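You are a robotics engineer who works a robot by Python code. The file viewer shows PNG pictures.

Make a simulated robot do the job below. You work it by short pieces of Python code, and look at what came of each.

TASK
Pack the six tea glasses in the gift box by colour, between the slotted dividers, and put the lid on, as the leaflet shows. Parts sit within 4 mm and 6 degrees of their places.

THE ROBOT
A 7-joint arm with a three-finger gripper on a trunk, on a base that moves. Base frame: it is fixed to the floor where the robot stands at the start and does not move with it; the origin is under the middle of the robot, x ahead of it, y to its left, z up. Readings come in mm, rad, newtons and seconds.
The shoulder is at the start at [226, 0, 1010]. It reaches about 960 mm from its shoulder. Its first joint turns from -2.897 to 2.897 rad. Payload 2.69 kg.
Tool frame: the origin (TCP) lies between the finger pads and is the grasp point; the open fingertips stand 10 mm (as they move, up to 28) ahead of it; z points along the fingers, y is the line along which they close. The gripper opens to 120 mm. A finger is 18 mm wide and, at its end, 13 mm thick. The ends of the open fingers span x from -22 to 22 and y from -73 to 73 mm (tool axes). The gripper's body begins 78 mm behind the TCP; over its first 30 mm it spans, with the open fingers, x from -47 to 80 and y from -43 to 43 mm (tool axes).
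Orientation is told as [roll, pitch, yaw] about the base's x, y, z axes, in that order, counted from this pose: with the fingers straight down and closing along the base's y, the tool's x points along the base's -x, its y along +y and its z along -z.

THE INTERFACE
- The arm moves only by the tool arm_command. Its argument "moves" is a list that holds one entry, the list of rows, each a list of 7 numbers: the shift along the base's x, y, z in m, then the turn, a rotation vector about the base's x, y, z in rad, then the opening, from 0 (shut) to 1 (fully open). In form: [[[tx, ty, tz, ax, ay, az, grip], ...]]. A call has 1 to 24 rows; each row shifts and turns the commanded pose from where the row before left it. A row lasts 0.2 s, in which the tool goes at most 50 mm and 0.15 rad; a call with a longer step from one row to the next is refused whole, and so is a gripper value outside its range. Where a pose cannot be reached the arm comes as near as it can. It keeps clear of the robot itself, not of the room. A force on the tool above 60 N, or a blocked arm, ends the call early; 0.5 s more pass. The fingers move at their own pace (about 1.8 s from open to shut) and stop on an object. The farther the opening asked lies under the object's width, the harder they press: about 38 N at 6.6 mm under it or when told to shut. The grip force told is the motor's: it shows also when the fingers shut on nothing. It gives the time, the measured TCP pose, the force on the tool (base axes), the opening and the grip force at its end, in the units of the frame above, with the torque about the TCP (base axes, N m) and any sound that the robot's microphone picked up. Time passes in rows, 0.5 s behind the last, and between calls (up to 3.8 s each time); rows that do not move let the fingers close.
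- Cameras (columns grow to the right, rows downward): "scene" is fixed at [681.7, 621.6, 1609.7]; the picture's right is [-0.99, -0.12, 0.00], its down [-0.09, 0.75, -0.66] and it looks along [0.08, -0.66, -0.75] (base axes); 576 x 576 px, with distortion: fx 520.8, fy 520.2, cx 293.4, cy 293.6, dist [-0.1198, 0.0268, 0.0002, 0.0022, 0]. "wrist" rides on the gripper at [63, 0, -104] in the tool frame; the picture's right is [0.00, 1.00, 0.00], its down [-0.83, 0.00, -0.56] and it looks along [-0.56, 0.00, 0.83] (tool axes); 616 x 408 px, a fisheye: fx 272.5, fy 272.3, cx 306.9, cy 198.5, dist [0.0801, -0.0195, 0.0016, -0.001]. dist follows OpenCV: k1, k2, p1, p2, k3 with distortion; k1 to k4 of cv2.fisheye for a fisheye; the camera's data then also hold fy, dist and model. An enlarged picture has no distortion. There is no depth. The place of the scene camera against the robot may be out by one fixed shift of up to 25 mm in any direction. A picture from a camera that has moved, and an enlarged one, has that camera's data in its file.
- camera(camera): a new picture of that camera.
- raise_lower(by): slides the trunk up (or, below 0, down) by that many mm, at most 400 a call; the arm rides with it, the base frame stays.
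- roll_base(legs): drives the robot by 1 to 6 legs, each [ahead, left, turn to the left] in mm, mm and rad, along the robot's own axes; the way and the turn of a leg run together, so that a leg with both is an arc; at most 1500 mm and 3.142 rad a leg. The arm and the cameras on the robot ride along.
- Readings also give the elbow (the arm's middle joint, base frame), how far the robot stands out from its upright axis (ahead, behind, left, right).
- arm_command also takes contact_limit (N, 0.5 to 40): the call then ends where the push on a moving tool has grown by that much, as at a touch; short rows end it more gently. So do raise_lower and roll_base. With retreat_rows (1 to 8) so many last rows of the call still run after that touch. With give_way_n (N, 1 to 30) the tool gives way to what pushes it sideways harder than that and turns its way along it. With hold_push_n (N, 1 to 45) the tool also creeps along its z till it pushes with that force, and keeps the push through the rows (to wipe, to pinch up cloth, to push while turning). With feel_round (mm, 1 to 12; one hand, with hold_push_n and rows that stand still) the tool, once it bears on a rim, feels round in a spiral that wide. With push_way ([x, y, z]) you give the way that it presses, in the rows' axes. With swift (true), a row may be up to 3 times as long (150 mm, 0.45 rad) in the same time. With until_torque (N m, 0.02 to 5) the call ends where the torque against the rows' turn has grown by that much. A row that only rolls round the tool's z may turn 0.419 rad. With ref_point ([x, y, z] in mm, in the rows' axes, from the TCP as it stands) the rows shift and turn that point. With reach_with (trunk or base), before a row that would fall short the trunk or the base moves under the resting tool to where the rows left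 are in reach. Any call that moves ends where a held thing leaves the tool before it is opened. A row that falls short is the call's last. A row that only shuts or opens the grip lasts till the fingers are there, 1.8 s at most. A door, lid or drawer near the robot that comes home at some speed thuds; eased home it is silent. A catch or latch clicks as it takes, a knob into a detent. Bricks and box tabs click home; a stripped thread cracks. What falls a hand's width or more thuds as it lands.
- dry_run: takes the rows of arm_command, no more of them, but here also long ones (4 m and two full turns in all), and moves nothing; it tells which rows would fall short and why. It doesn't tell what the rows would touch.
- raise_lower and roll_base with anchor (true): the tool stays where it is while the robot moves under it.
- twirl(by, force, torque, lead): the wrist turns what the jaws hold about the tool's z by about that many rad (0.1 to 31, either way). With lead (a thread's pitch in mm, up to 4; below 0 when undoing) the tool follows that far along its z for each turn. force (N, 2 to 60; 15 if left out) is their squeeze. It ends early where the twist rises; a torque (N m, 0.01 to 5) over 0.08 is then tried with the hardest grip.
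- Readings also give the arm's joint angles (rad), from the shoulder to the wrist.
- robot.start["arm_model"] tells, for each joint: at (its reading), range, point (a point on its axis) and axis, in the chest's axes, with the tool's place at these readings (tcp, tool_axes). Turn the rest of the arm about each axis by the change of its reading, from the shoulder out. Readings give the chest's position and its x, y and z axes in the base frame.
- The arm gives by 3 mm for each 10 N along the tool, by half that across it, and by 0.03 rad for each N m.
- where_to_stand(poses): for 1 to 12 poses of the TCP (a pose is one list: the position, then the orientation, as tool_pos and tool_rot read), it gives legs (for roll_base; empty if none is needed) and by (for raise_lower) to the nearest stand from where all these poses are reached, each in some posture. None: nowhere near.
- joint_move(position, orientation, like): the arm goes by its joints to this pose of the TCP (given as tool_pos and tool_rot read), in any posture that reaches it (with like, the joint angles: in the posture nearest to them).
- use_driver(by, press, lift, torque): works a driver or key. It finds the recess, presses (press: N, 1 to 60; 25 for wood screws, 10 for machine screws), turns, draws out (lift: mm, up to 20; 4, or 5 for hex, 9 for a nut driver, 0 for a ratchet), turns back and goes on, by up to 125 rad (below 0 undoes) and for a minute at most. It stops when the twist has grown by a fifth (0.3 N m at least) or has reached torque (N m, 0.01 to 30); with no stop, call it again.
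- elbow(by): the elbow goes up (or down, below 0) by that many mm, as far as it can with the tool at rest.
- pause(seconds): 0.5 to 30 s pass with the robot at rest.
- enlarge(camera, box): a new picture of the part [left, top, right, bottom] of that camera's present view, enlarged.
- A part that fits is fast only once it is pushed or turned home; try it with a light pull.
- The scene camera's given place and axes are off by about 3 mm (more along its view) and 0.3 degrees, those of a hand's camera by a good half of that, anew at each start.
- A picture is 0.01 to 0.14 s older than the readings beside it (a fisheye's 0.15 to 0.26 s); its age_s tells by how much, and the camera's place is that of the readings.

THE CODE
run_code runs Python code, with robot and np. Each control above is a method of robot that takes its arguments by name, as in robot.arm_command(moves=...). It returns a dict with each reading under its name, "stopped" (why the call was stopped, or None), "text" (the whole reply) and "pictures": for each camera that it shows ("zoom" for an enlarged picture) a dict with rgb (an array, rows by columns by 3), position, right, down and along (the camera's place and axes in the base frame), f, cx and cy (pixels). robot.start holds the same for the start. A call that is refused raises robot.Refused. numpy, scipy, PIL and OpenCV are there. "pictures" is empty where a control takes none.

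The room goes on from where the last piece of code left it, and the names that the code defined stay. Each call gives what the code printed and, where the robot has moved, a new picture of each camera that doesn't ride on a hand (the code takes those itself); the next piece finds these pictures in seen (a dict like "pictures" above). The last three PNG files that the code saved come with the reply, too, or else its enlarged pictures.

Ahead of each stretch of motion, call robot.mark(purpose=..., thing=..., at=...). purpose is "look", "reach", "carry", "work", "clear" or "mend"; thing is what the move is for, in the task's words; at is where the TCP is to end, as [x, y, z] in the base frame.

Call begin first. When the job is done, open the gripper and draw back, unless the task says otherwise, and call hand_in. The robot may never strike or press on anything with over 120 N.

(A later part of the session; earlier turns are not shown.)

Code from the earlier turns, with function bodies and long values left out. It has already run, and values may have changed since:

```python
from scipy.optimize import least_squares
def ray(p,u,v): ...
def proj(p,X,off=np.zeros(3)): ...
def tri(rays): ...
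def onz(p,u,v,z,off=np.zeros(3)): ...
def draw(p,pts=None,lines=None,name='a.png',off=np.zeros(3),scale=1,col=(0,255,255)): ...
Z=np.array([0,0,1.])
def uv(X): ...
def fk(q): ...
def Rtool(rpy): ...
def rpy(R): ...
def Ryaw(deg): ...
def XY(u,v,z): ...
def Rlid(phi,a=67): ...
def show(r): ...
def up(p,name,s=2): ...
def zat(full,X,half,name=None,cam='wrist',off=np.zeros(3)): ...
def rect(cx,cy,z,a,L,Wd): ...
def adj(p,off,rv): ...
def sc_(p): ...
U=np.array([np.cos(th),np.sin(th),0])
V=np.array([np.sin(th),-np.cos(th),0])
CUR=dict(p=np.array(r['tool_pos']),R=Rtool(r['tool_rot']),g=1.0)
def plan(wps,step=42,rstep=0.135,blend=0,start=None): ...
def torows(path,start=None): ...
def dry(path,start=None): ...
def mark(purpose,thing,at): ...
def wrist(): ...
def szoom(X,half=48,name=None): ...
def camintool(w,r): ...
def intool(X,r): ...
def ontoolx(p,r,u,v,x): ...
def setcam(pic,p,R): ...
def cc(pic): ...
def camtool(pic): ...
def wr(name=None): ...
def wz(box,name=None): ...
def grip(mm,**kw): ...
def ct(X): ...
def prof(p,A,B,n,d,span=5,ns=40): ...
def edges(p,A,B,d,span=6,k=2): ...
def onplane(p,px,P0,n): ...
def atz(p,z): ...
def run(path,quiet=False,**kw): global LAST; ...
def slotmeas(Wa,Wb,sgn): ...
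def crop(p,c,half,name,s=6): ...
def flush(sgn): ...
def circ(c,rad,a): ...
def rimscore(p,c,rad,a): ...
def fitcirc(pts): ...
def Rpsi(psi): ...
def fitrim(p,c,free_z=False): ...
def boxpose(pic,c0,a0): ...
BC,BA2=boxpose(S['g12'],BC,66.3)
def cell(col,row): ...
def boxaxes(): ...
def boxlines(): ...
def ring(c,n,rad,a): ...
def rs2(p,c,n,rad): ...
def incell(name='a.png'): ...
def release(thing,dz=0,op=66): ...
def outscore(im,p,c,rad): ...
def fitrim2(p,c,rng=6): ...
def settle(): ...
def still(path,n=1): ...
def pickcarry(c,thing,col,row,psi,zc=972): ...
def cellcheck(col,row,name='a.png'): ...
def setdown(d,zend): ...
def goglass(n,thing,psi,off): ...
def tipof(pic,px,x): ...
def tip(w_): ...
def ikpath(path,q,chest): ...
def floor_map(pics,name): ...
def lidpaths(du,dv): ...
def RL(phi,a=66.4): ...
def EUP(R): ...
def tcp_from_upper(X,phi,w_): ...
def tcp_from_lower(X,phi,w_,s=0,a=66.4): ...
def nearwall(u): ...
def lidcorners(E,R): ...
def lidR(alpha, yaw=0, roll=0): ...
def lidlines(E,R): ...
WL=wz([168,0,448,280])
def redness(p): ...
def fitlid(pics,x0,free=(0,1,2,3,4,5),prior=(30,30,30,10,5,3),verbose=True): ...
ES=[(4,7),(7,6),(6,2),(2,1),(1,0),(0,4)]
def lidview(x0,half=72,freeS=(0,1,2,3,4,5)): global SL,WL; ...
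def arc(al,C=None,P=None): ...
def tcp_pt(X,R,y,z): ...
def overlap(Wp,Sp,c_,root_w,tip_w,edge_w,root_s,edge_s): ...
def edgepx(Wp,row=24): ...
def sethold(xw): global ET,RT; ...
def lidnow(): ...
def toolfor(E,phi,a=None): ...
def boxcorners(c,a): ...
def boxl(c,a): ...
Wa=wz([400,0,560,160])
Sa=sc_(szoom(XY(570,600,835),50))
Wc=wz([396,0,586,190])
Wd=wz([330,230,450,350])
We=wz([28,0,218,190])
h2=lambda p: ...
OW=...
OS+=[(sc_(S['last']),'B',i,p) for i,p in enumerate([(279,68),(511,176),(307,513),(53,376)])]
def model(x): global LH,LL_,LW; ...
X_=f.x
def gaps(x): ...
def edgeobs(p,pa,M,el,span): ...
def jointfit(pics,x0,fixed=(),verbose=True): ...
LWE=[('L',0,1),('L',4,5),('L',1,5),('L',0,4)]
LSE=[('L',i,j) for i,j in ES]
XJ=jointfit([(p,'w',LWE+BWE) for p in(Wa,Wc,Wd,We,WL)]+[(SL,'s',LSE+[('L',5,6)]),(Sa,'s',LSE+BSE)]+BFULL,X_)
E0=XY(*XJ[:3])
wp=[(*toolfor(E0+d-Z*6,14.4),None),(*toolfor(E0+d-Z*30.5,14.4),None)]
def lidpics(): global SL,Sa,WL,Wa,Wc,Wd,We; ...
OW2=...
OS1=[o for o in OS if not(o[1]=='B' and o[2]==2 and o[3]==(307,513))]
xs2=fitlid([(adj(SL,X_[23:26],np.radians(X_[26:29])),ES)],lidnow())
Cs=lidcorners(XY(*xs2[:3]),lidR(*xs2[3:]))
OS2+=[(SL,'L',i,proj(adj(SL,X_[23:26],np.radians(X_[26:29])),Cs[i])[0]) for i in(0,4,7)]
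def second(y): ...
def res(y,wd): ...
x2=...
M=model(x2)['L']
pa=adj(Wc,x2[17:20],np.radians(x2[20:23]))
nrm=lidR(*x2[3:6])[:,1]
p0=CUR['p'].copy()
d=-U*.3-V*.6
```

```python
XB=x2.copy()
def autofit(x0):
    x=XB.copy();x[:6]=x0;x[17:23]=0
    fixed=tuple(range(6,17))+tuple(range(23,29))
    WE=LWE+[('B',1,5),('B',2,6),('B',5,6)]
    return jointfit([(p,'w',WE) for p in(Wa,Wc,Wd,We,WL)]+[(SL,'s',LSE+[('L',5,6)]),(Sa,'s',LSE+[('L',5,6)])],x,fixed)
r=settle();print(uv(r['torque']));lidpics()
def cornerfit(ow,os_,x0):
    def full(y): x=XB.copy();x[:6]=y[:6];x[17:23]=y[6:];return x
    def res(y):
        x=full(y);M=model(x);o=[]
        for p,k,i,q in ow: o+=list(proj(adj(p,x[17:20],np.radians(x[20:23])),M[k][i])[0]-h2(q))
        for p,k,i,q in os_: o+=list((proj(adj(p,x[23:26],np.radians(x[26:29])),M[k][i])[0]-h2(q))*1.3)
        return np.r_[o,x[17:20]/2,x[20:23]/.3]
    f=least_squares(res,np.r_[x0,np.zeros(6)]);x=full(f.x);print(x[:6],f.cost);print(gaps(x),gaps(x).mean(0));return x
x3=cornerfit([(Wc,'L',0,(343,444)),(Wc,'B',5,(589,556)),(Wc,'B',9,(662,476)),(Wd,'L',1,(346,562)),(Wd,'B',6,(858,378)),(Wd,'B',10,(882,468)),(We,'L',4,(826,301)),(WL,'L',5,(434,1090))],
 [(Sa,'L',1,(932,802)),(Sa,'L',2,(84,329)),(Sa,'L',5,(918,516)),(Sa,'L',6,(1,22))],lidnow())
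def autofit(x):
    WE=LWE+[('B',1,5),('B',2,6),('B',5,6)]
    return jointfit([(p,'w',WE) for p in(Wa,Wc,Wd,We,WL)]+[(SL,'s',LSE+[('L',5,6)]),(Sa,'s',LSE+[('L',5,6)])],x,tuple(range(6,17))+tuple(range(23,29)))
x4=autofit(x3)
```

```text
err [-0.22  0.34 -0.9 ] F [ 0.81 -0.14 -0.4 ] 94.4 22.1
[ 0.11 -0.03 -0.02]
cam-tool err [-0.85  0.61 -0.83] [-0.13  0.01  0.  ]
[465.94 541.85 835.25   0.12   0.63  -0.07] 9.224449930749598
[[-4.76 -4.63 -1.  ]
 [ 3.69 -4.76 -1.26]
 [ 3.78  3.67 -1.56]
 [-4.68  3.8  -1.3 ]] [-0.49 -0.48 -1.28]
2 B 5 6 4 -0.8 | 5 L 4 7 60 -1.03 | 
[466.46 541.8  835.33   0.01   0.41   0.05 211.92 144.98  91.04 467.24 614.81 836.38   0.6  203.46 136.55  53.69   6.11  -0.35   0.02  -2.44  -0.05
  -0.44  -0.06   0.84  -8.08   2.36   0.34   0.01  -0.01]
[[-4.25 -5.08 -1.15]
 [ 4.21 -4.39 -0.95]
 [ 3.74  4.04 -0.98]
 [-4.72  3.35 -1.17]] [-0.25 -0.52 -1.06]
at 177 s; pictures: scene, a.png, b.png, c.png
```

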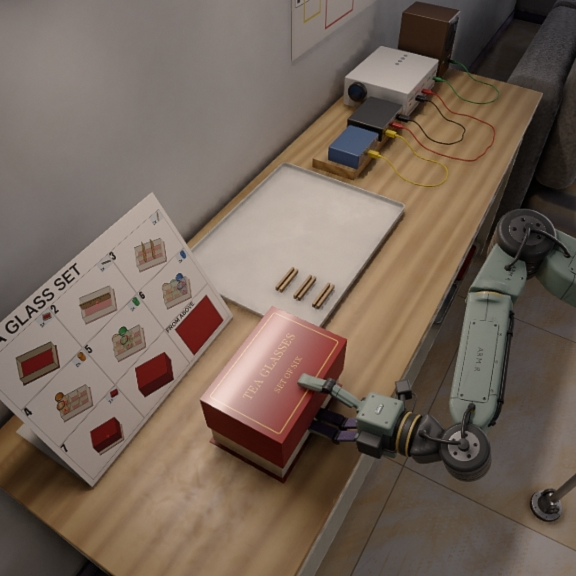

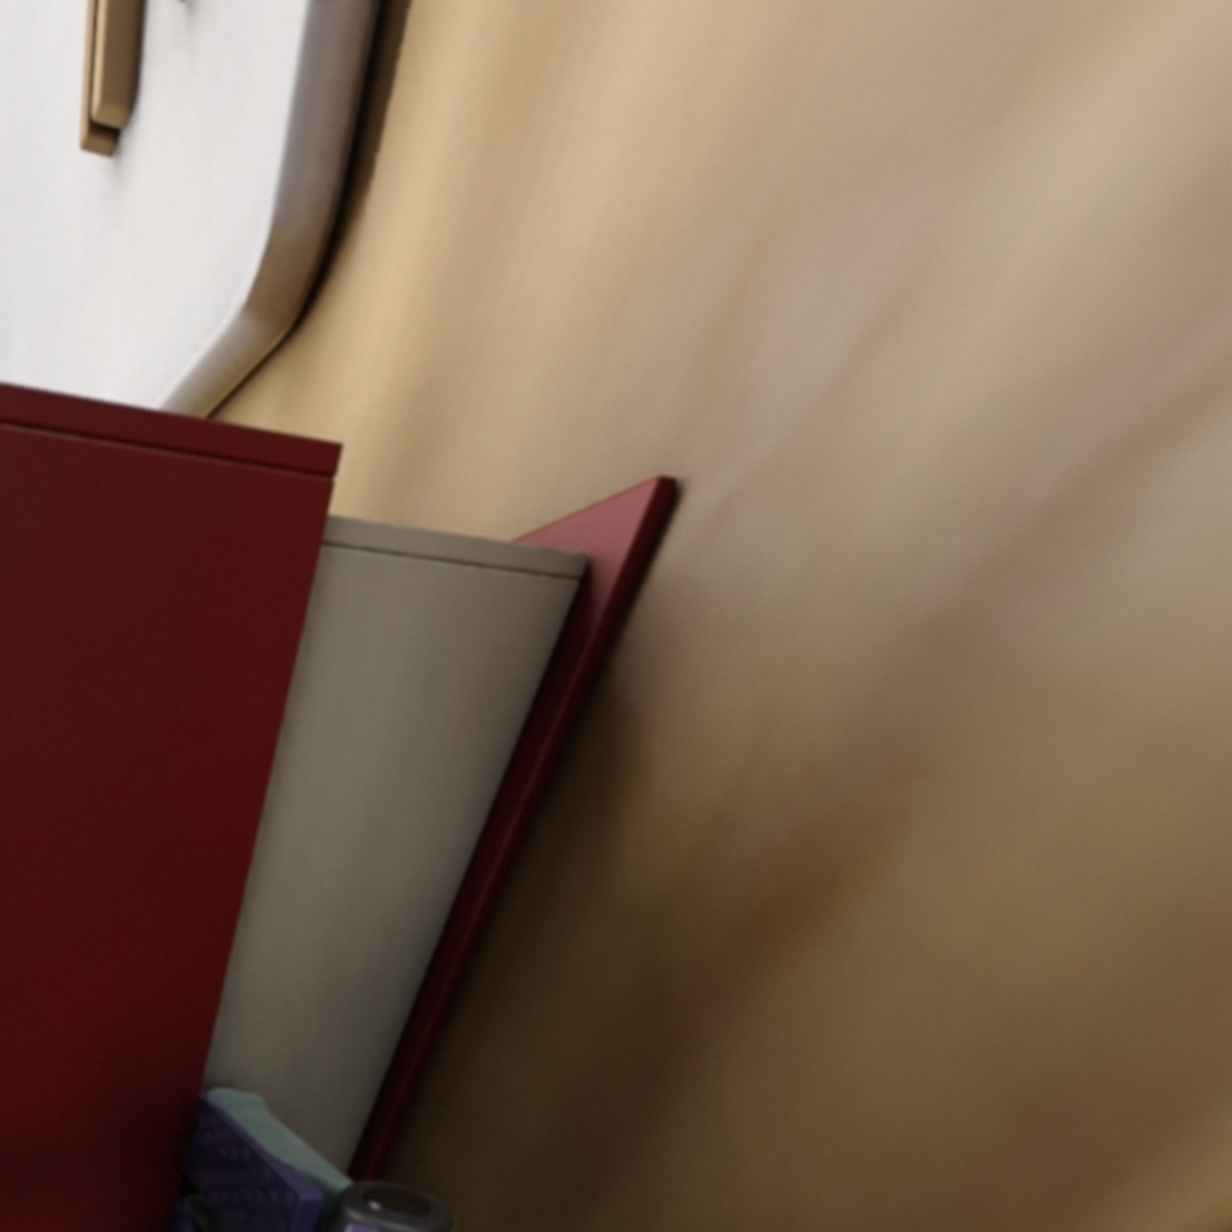

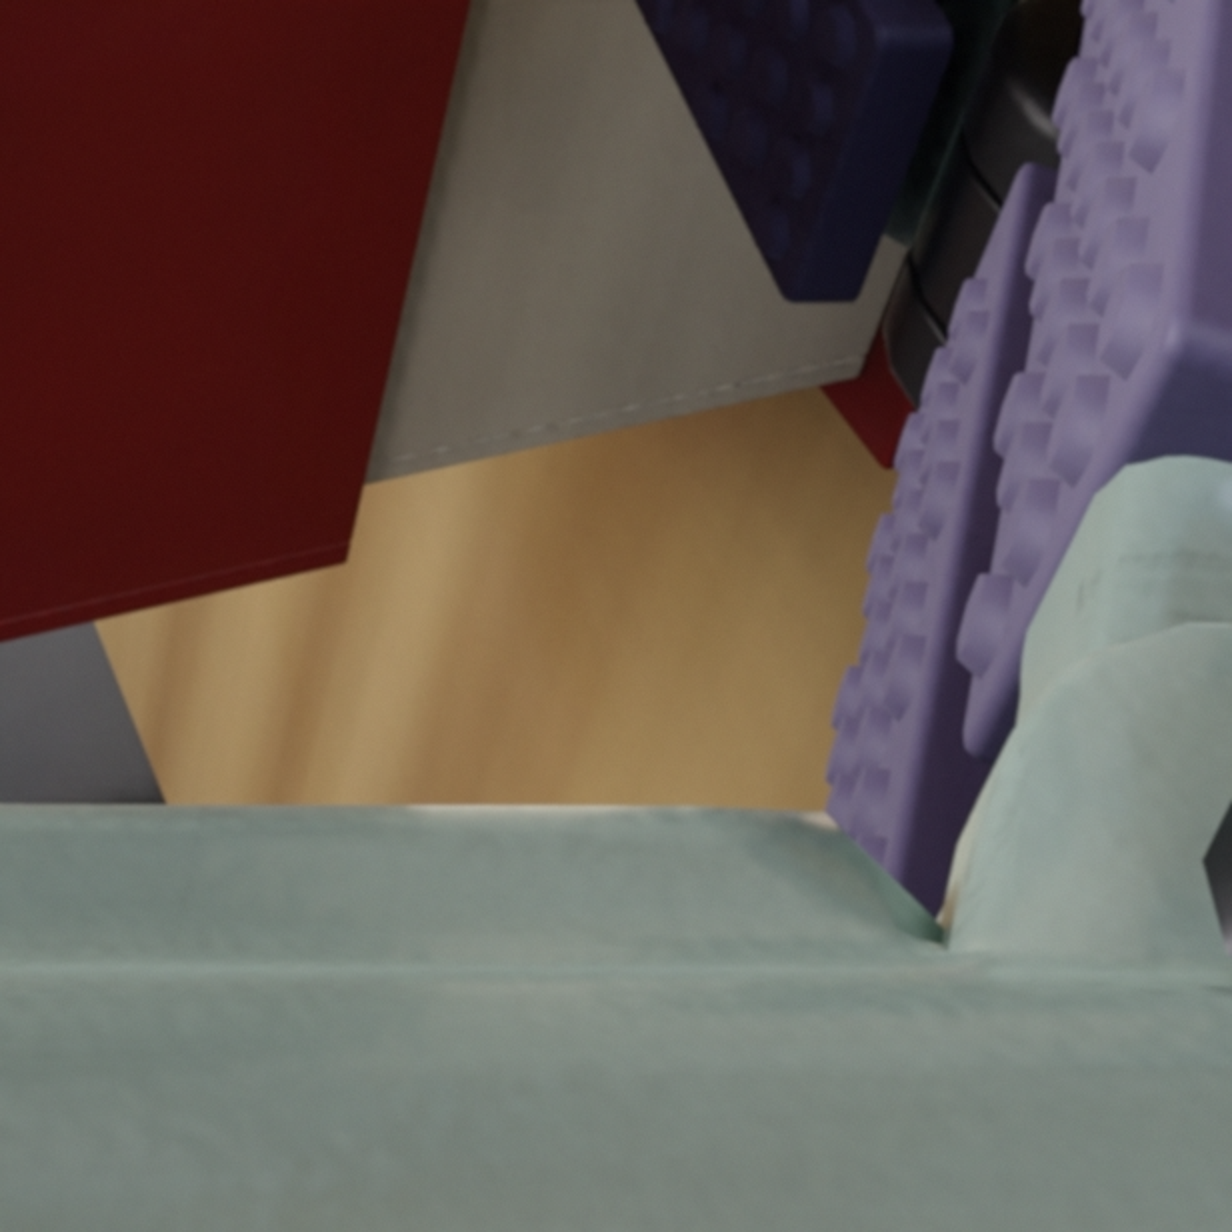

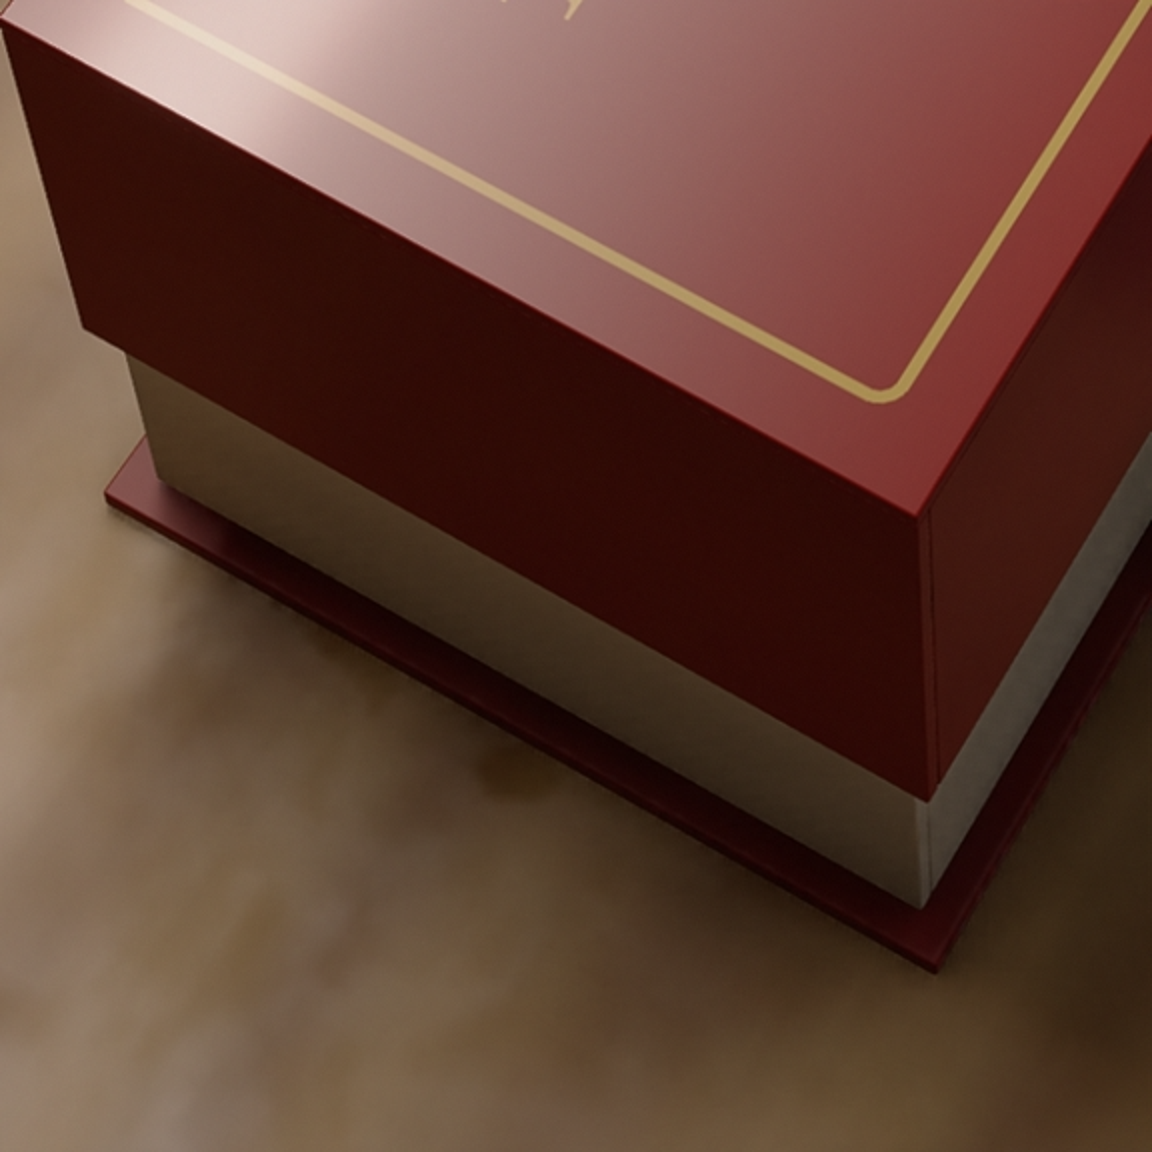

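```python
mark('work','lid',CUR['p']-Z*36)
p0=CUR['p'].copy()
r=run(still([(p0-Z*1.2+U*.15,CUR['R'],CUR['g']),(p0-Z*2.5+U*.3,CUR['R'],CUR['g'])],4),contact_limit=12);print(uv(r['torque']))
lidpics();x=x4.copy();x[2]-=1.5;x[19]+=1;x5=autofit(x)
```

```text
{'stopped': None, 'time': 178.6, 'tool_pos': [679.8, 216.6, 883.0], 'tool_rot': [-1.321, 0.002, 1.172], 'ft_force': [-0.6, 0.0, -1.8], 'torque': [0.0, 0.04, 0.04], 'grip_width': 94.4, 'finger_force': 22.3, 'joint angles': [0.672, 1.648, -1.808, 2.042, 0.253, -1.698, 0.29], 'elbow': [364.2, -30.2, 1029.8]}
uv [470.64 536.23 883.  ] err [ 1.07 -0.03 -1.  ] [-0.09 -0.11  0.  ] F [-0.24 -0.55 -1.8 ]
[ 0.04 -0.02  0.04]
cam-tool err [ 1.47  1.96 -1.02] [-0.17 -0.04  0.05]
2 B 2 6 54 -0.51 | 5 L 4 7 60 -1.01 | 6 L 1 0 17 -0.52 | 
[466.9  542.84 832.25   0.     0.41   0.05 211.92 144.98  91.04 467.24 614.81 836.38   0.6  203.46 136.55  53.69   6.11   0.63  -0.23  -3.05  -0.07
  -0.45  -0.07   0.84  -8.08   2.36   0.34   0.01  -0.01]
[[-3.81 -4.03 -4.22]
 [ 4.64 -3.36 -4.04]
 [ 4.19  5.07 -4.05]
 [-4.27  4.4  -4.22]] [ 0.19  0.52 -4.13]
at 179 s; pictures: scene, a.png, b.png, c.png
```

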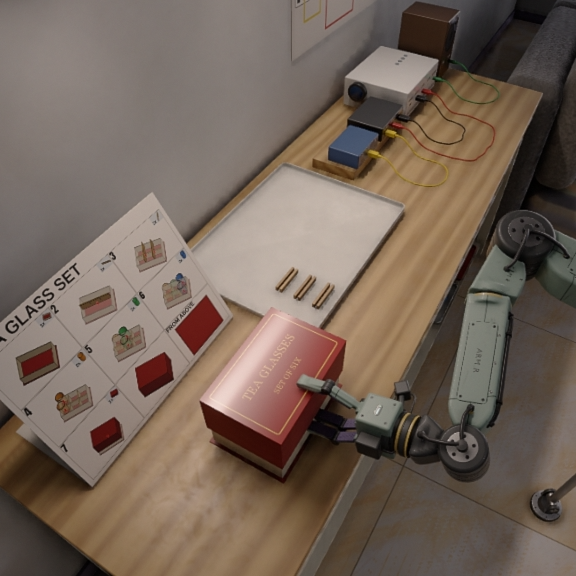

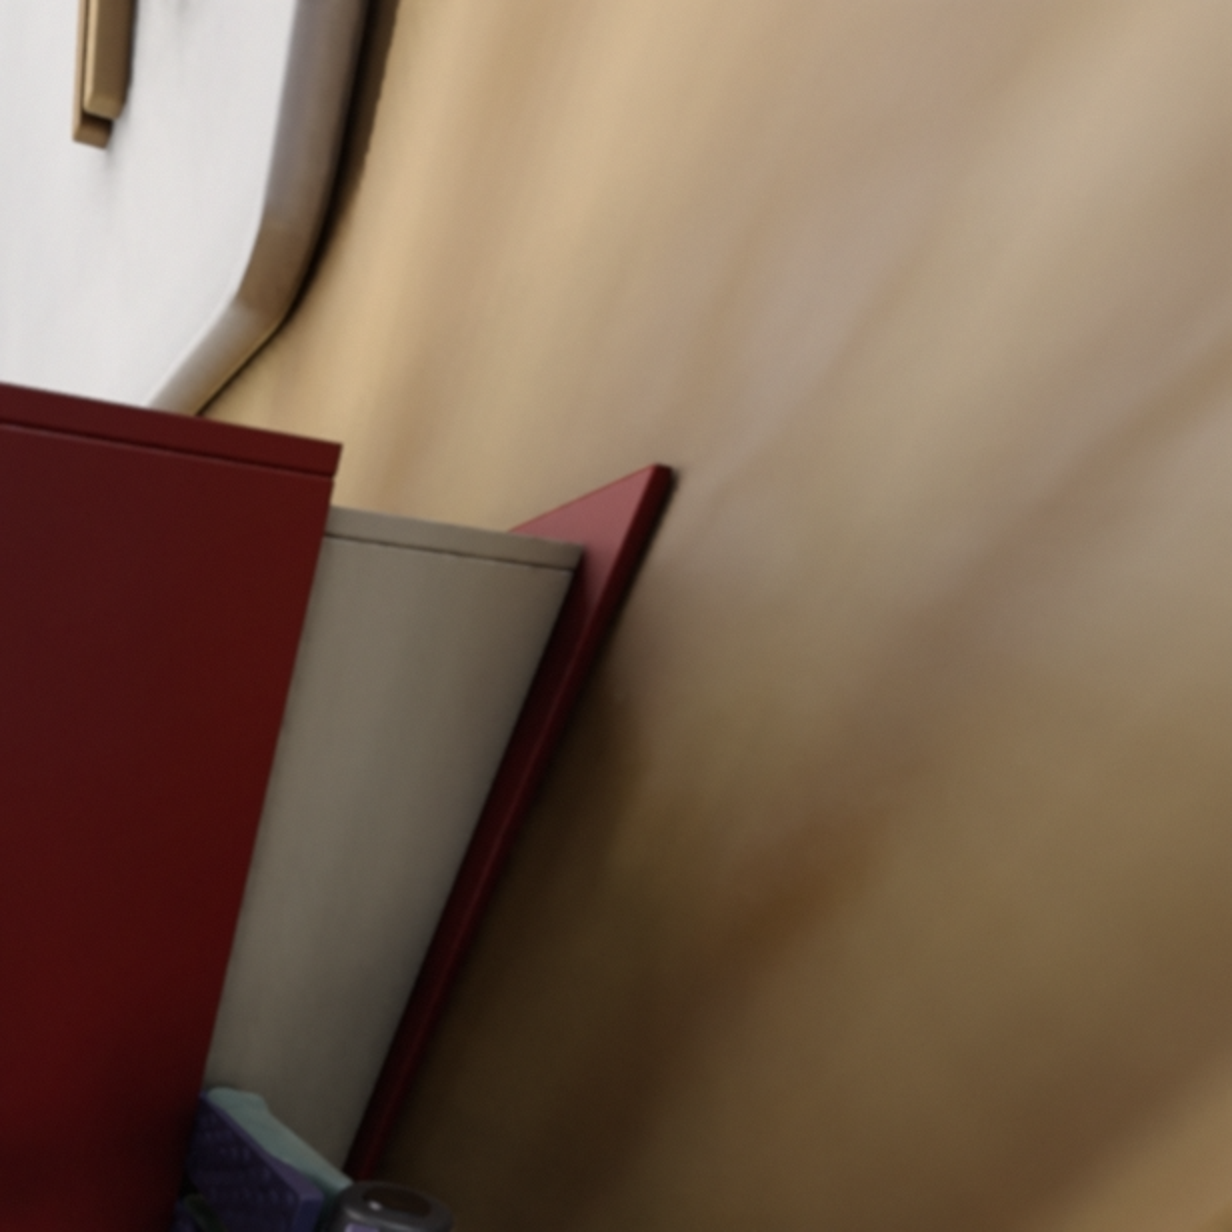

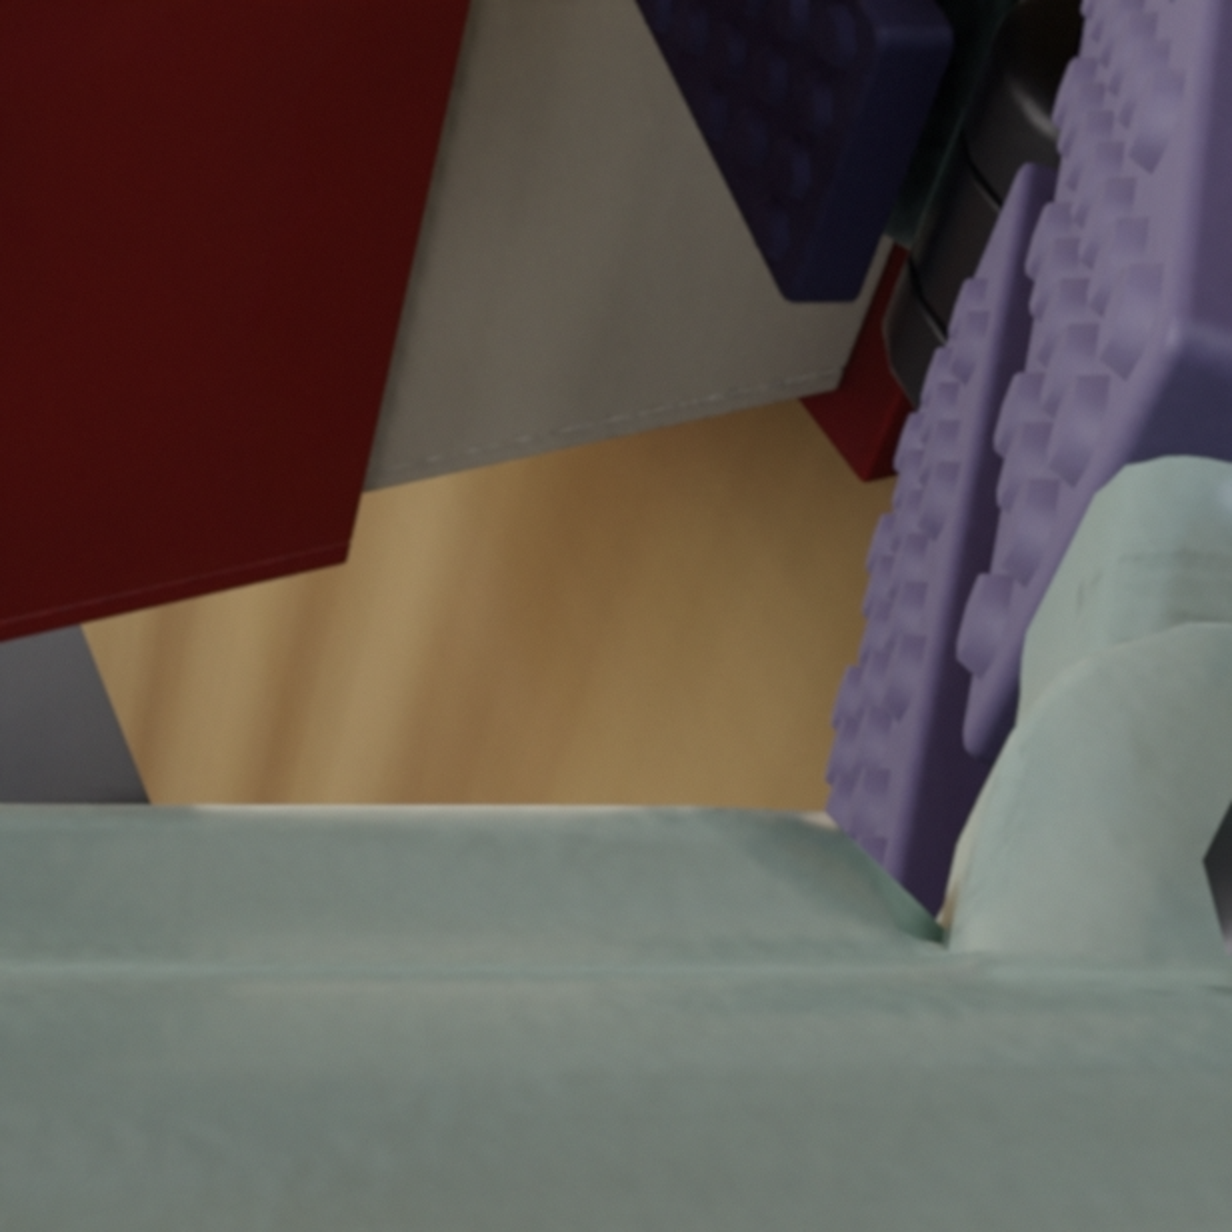

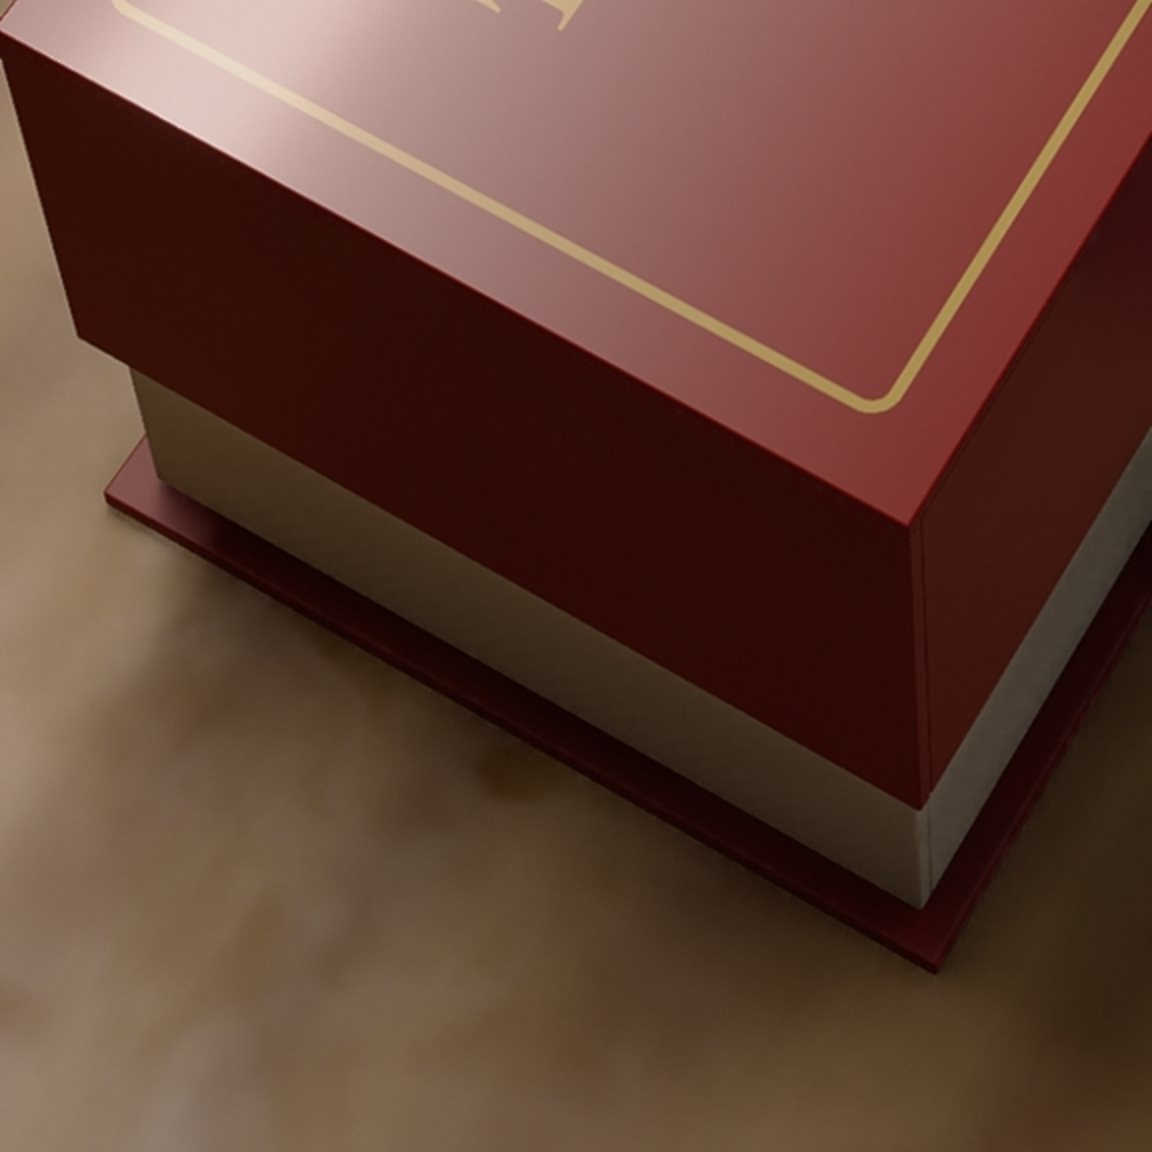

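```python
p0=CUR['p'].copy()
mark('carry','lid',p0-Z*33)
r=run(still(plan([(p0-V*.8-Z*5,None,None),(p0-V*.8-Z*33,None,None)],step=4),3),contact_limit=7);print(uv(r['torque']))
lidpics();x=x5.copy();x[2]+=CUR['p'][2]-p0[2];x[1]-=.7;x6=autofit(x)
```

```text
{'stopped': None, 'time': 181.4, 'tool_pos': [678.6, 215.9, 852.7], 'tool_rot': [-1.327, 0.0, 1.172], 'ft_force': [2.5, 0.1, -0.9], 'torque': [-0.04, -0.09, 0.02], 'grip_width': 94.4, 'finger_force': 21.8, 'joint angles': [0.661, 1.599, -1.868, 2.026, 0.188, -1.698, 0.323], 'elbow': [369.3, -29.4, 1013.0]}
uv [469.52 535.41 852.7 ] err [-0.06 -0.04  1.7 ] [-0.43  0.01  0.  ] F [ 1.09  2.25 -0.9 ]
[-0.1  -0.    0.02]
cam-tool err [0.95 1.13 1.2 ] [-0.41  0.05  0.08]
0 B 1 5 12 0.8 | 2 L 1 5 19 0.55 | 2 B 5 6 14 -1.96 | 4 B 2 6 14 -0.95 | 5 L 4 7 59 -0.89 | 
[466.58 541.27 800.94  -0.24   0.58   0.04 211.92 144.98  91.04 467.24 614.81 836.38   0.6  203.46 136.55  53.69   6.11  -0.4   -0.57  -1.59  -0.12
  -0.59   0.11   0.84  -8.08   2.36   0.34   0.01  -0.01]
[[ -4.12  -5.3  -35.52]
 [  4.33  -5.25 -35.36]
 [  4.3    3.18 -34.74]
 [ -4.16   3.13 -34.91]] [  0.09  -1.06 -35.13]
at 181 s; pictures: scene, a.png, b.png, c.png
```

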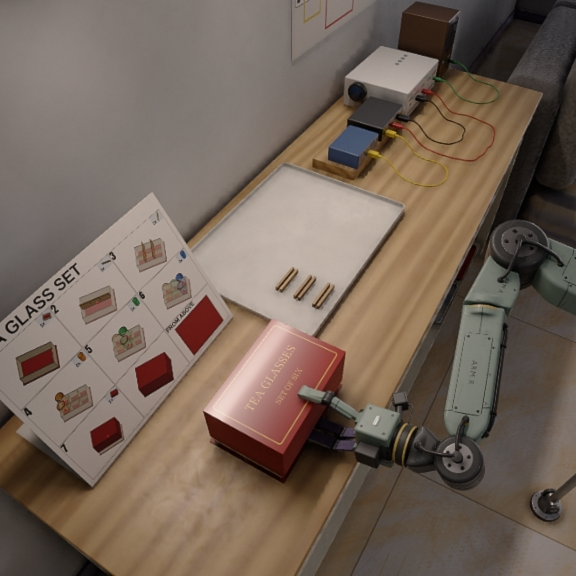

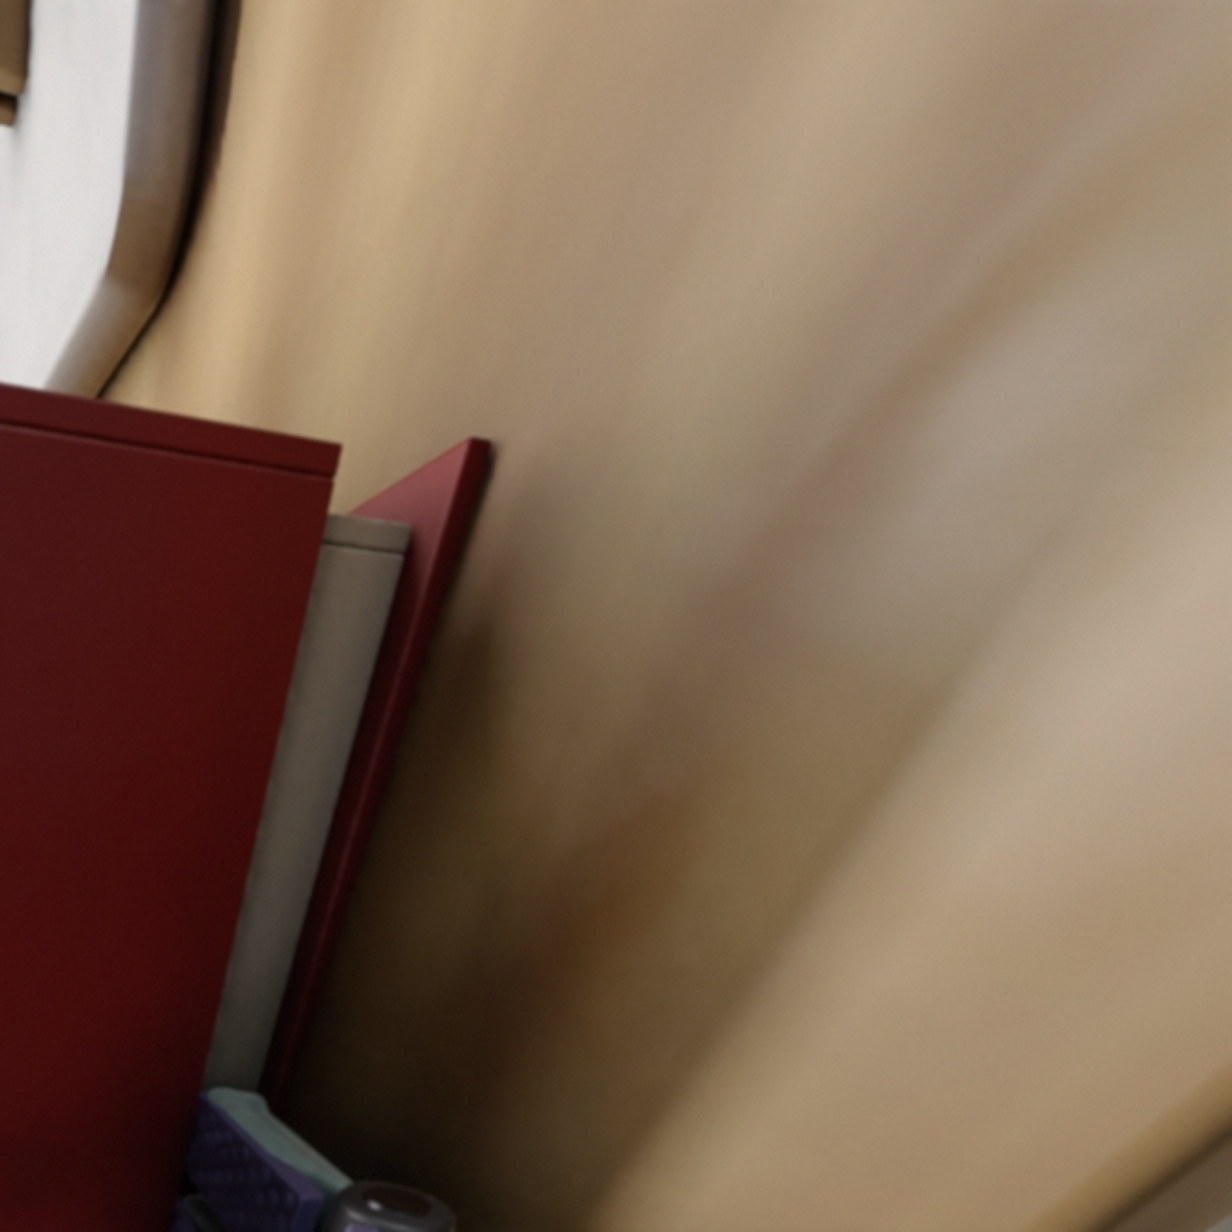

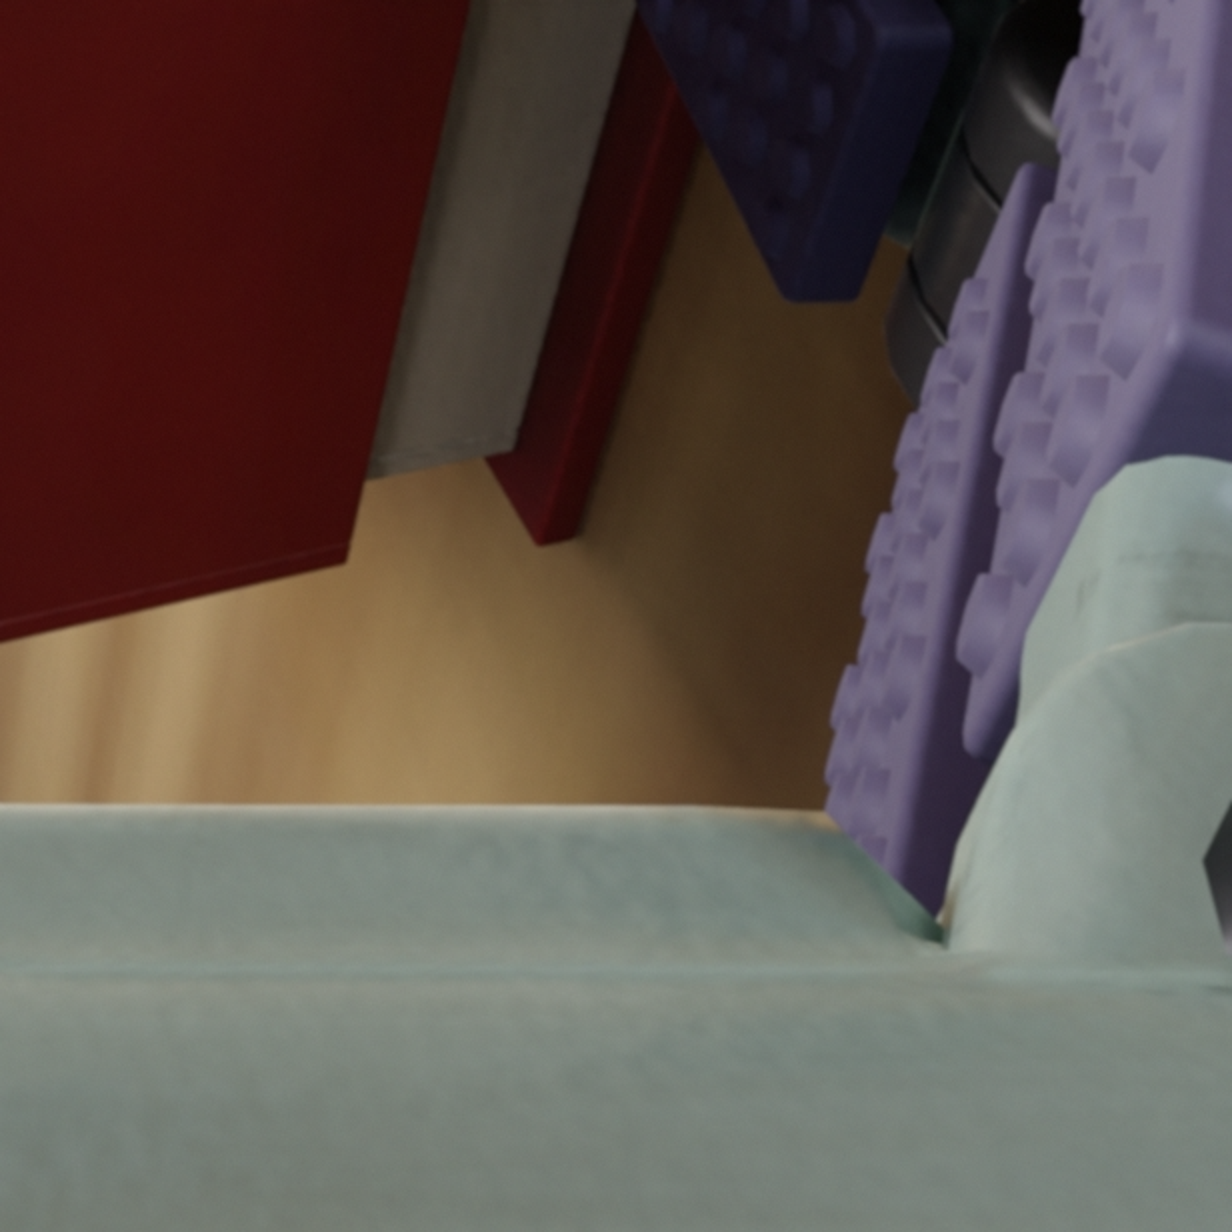

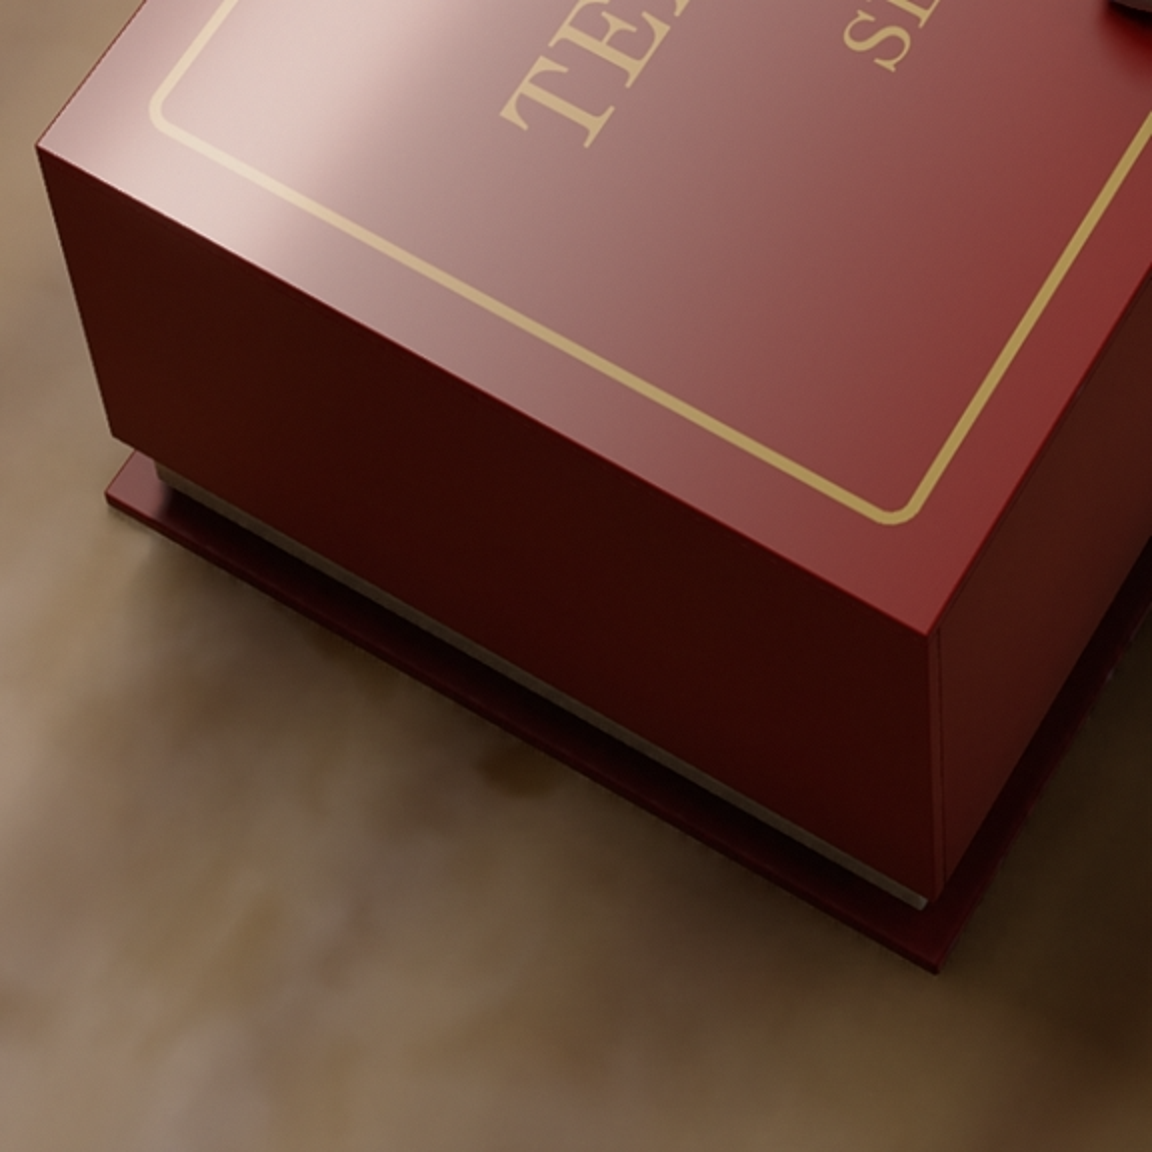

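```python
p0=CUR['p'].copy();R_=CUR['R'];g0=CUR['g'];g1_=104/120
mark('clear','lid',p0-V*12)
r=run([(p0-Z*2+V*.3,R_,g0),(p0-Z*2,R_,g0),(p0-Z*2-V*3,R_,g1_),(p0-Z*1.5-V*8,R_,g1_),(p0-V*12,R_,g1_),(p0-V*12,R_,g1_)][:2]+[(p0-Z*2,R_,g1_),(p0-Z*1.5-V*6,R_,g1_),(p0-V*12,R_,g1_),(p0-V*12,R_,g1_)]);print(r['text'])
lidpics()
```

```text
{'stopped': None, 'time': 183.2, 'tool_pos': [667.9, 223.3, 851.8], 'tool_rot': [-1.322, 0.002, 1.173], 'ft_force': [-0.4, 0.4, -0.7], 'torque': [0.02, 0.0, -0.01], 'grip_width': 103.5, 'finger_force': 0.2, 'joint angles': [0.654, 1.593, -1.864, 2.056, 0.188, -1.737, 0.323], 'elbow': [370.3, -28.9, 1006.8]}
uv [472.02 522.64 851.8 ] err [ 2.44 -0.81  0.8 ] [-0.15 -0.11  0.06] F [ 0.21 -0.53 -0.7 ]
time: 183.2
tool_pos: [667.9, 223.3, 851.8]
tool_rot: [-1.322, 0.002, 1.173]
ft_force: [-0.4, 0.4, -0.7]
torque: [0.02, 0.0, -0.01]
grip_width: 103.5
finger_force: 0.2
joint angles: [0.654, 1.593, -1.864, 2.056, 0.188, -1.737, 0.323]
elbow: [370.3, -28.9, 1006.8]
joints allow a turn about the tool's z of: [3.84, -3.84]
trunk travel left (down, up): [-588.0, 25.0]
robot x, y, heading: [-167.0, 164.4, 0.008]
stands out: [864.0, 306.0, 306.0, 306.0]
chest position: [-37.4, 164.1, 1011.0]
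chest axes: [[1.0, 0.0068, 0.0], [-0.0068, 1.0, 0.0], [0.0, 0.0, 1.0]]
cam-tool err [ 1.34 -0.21  0.9 ] [-0.29 -0.13  0.06]
at 183 s; pictures: scene, a.png, b.png, c.png
```

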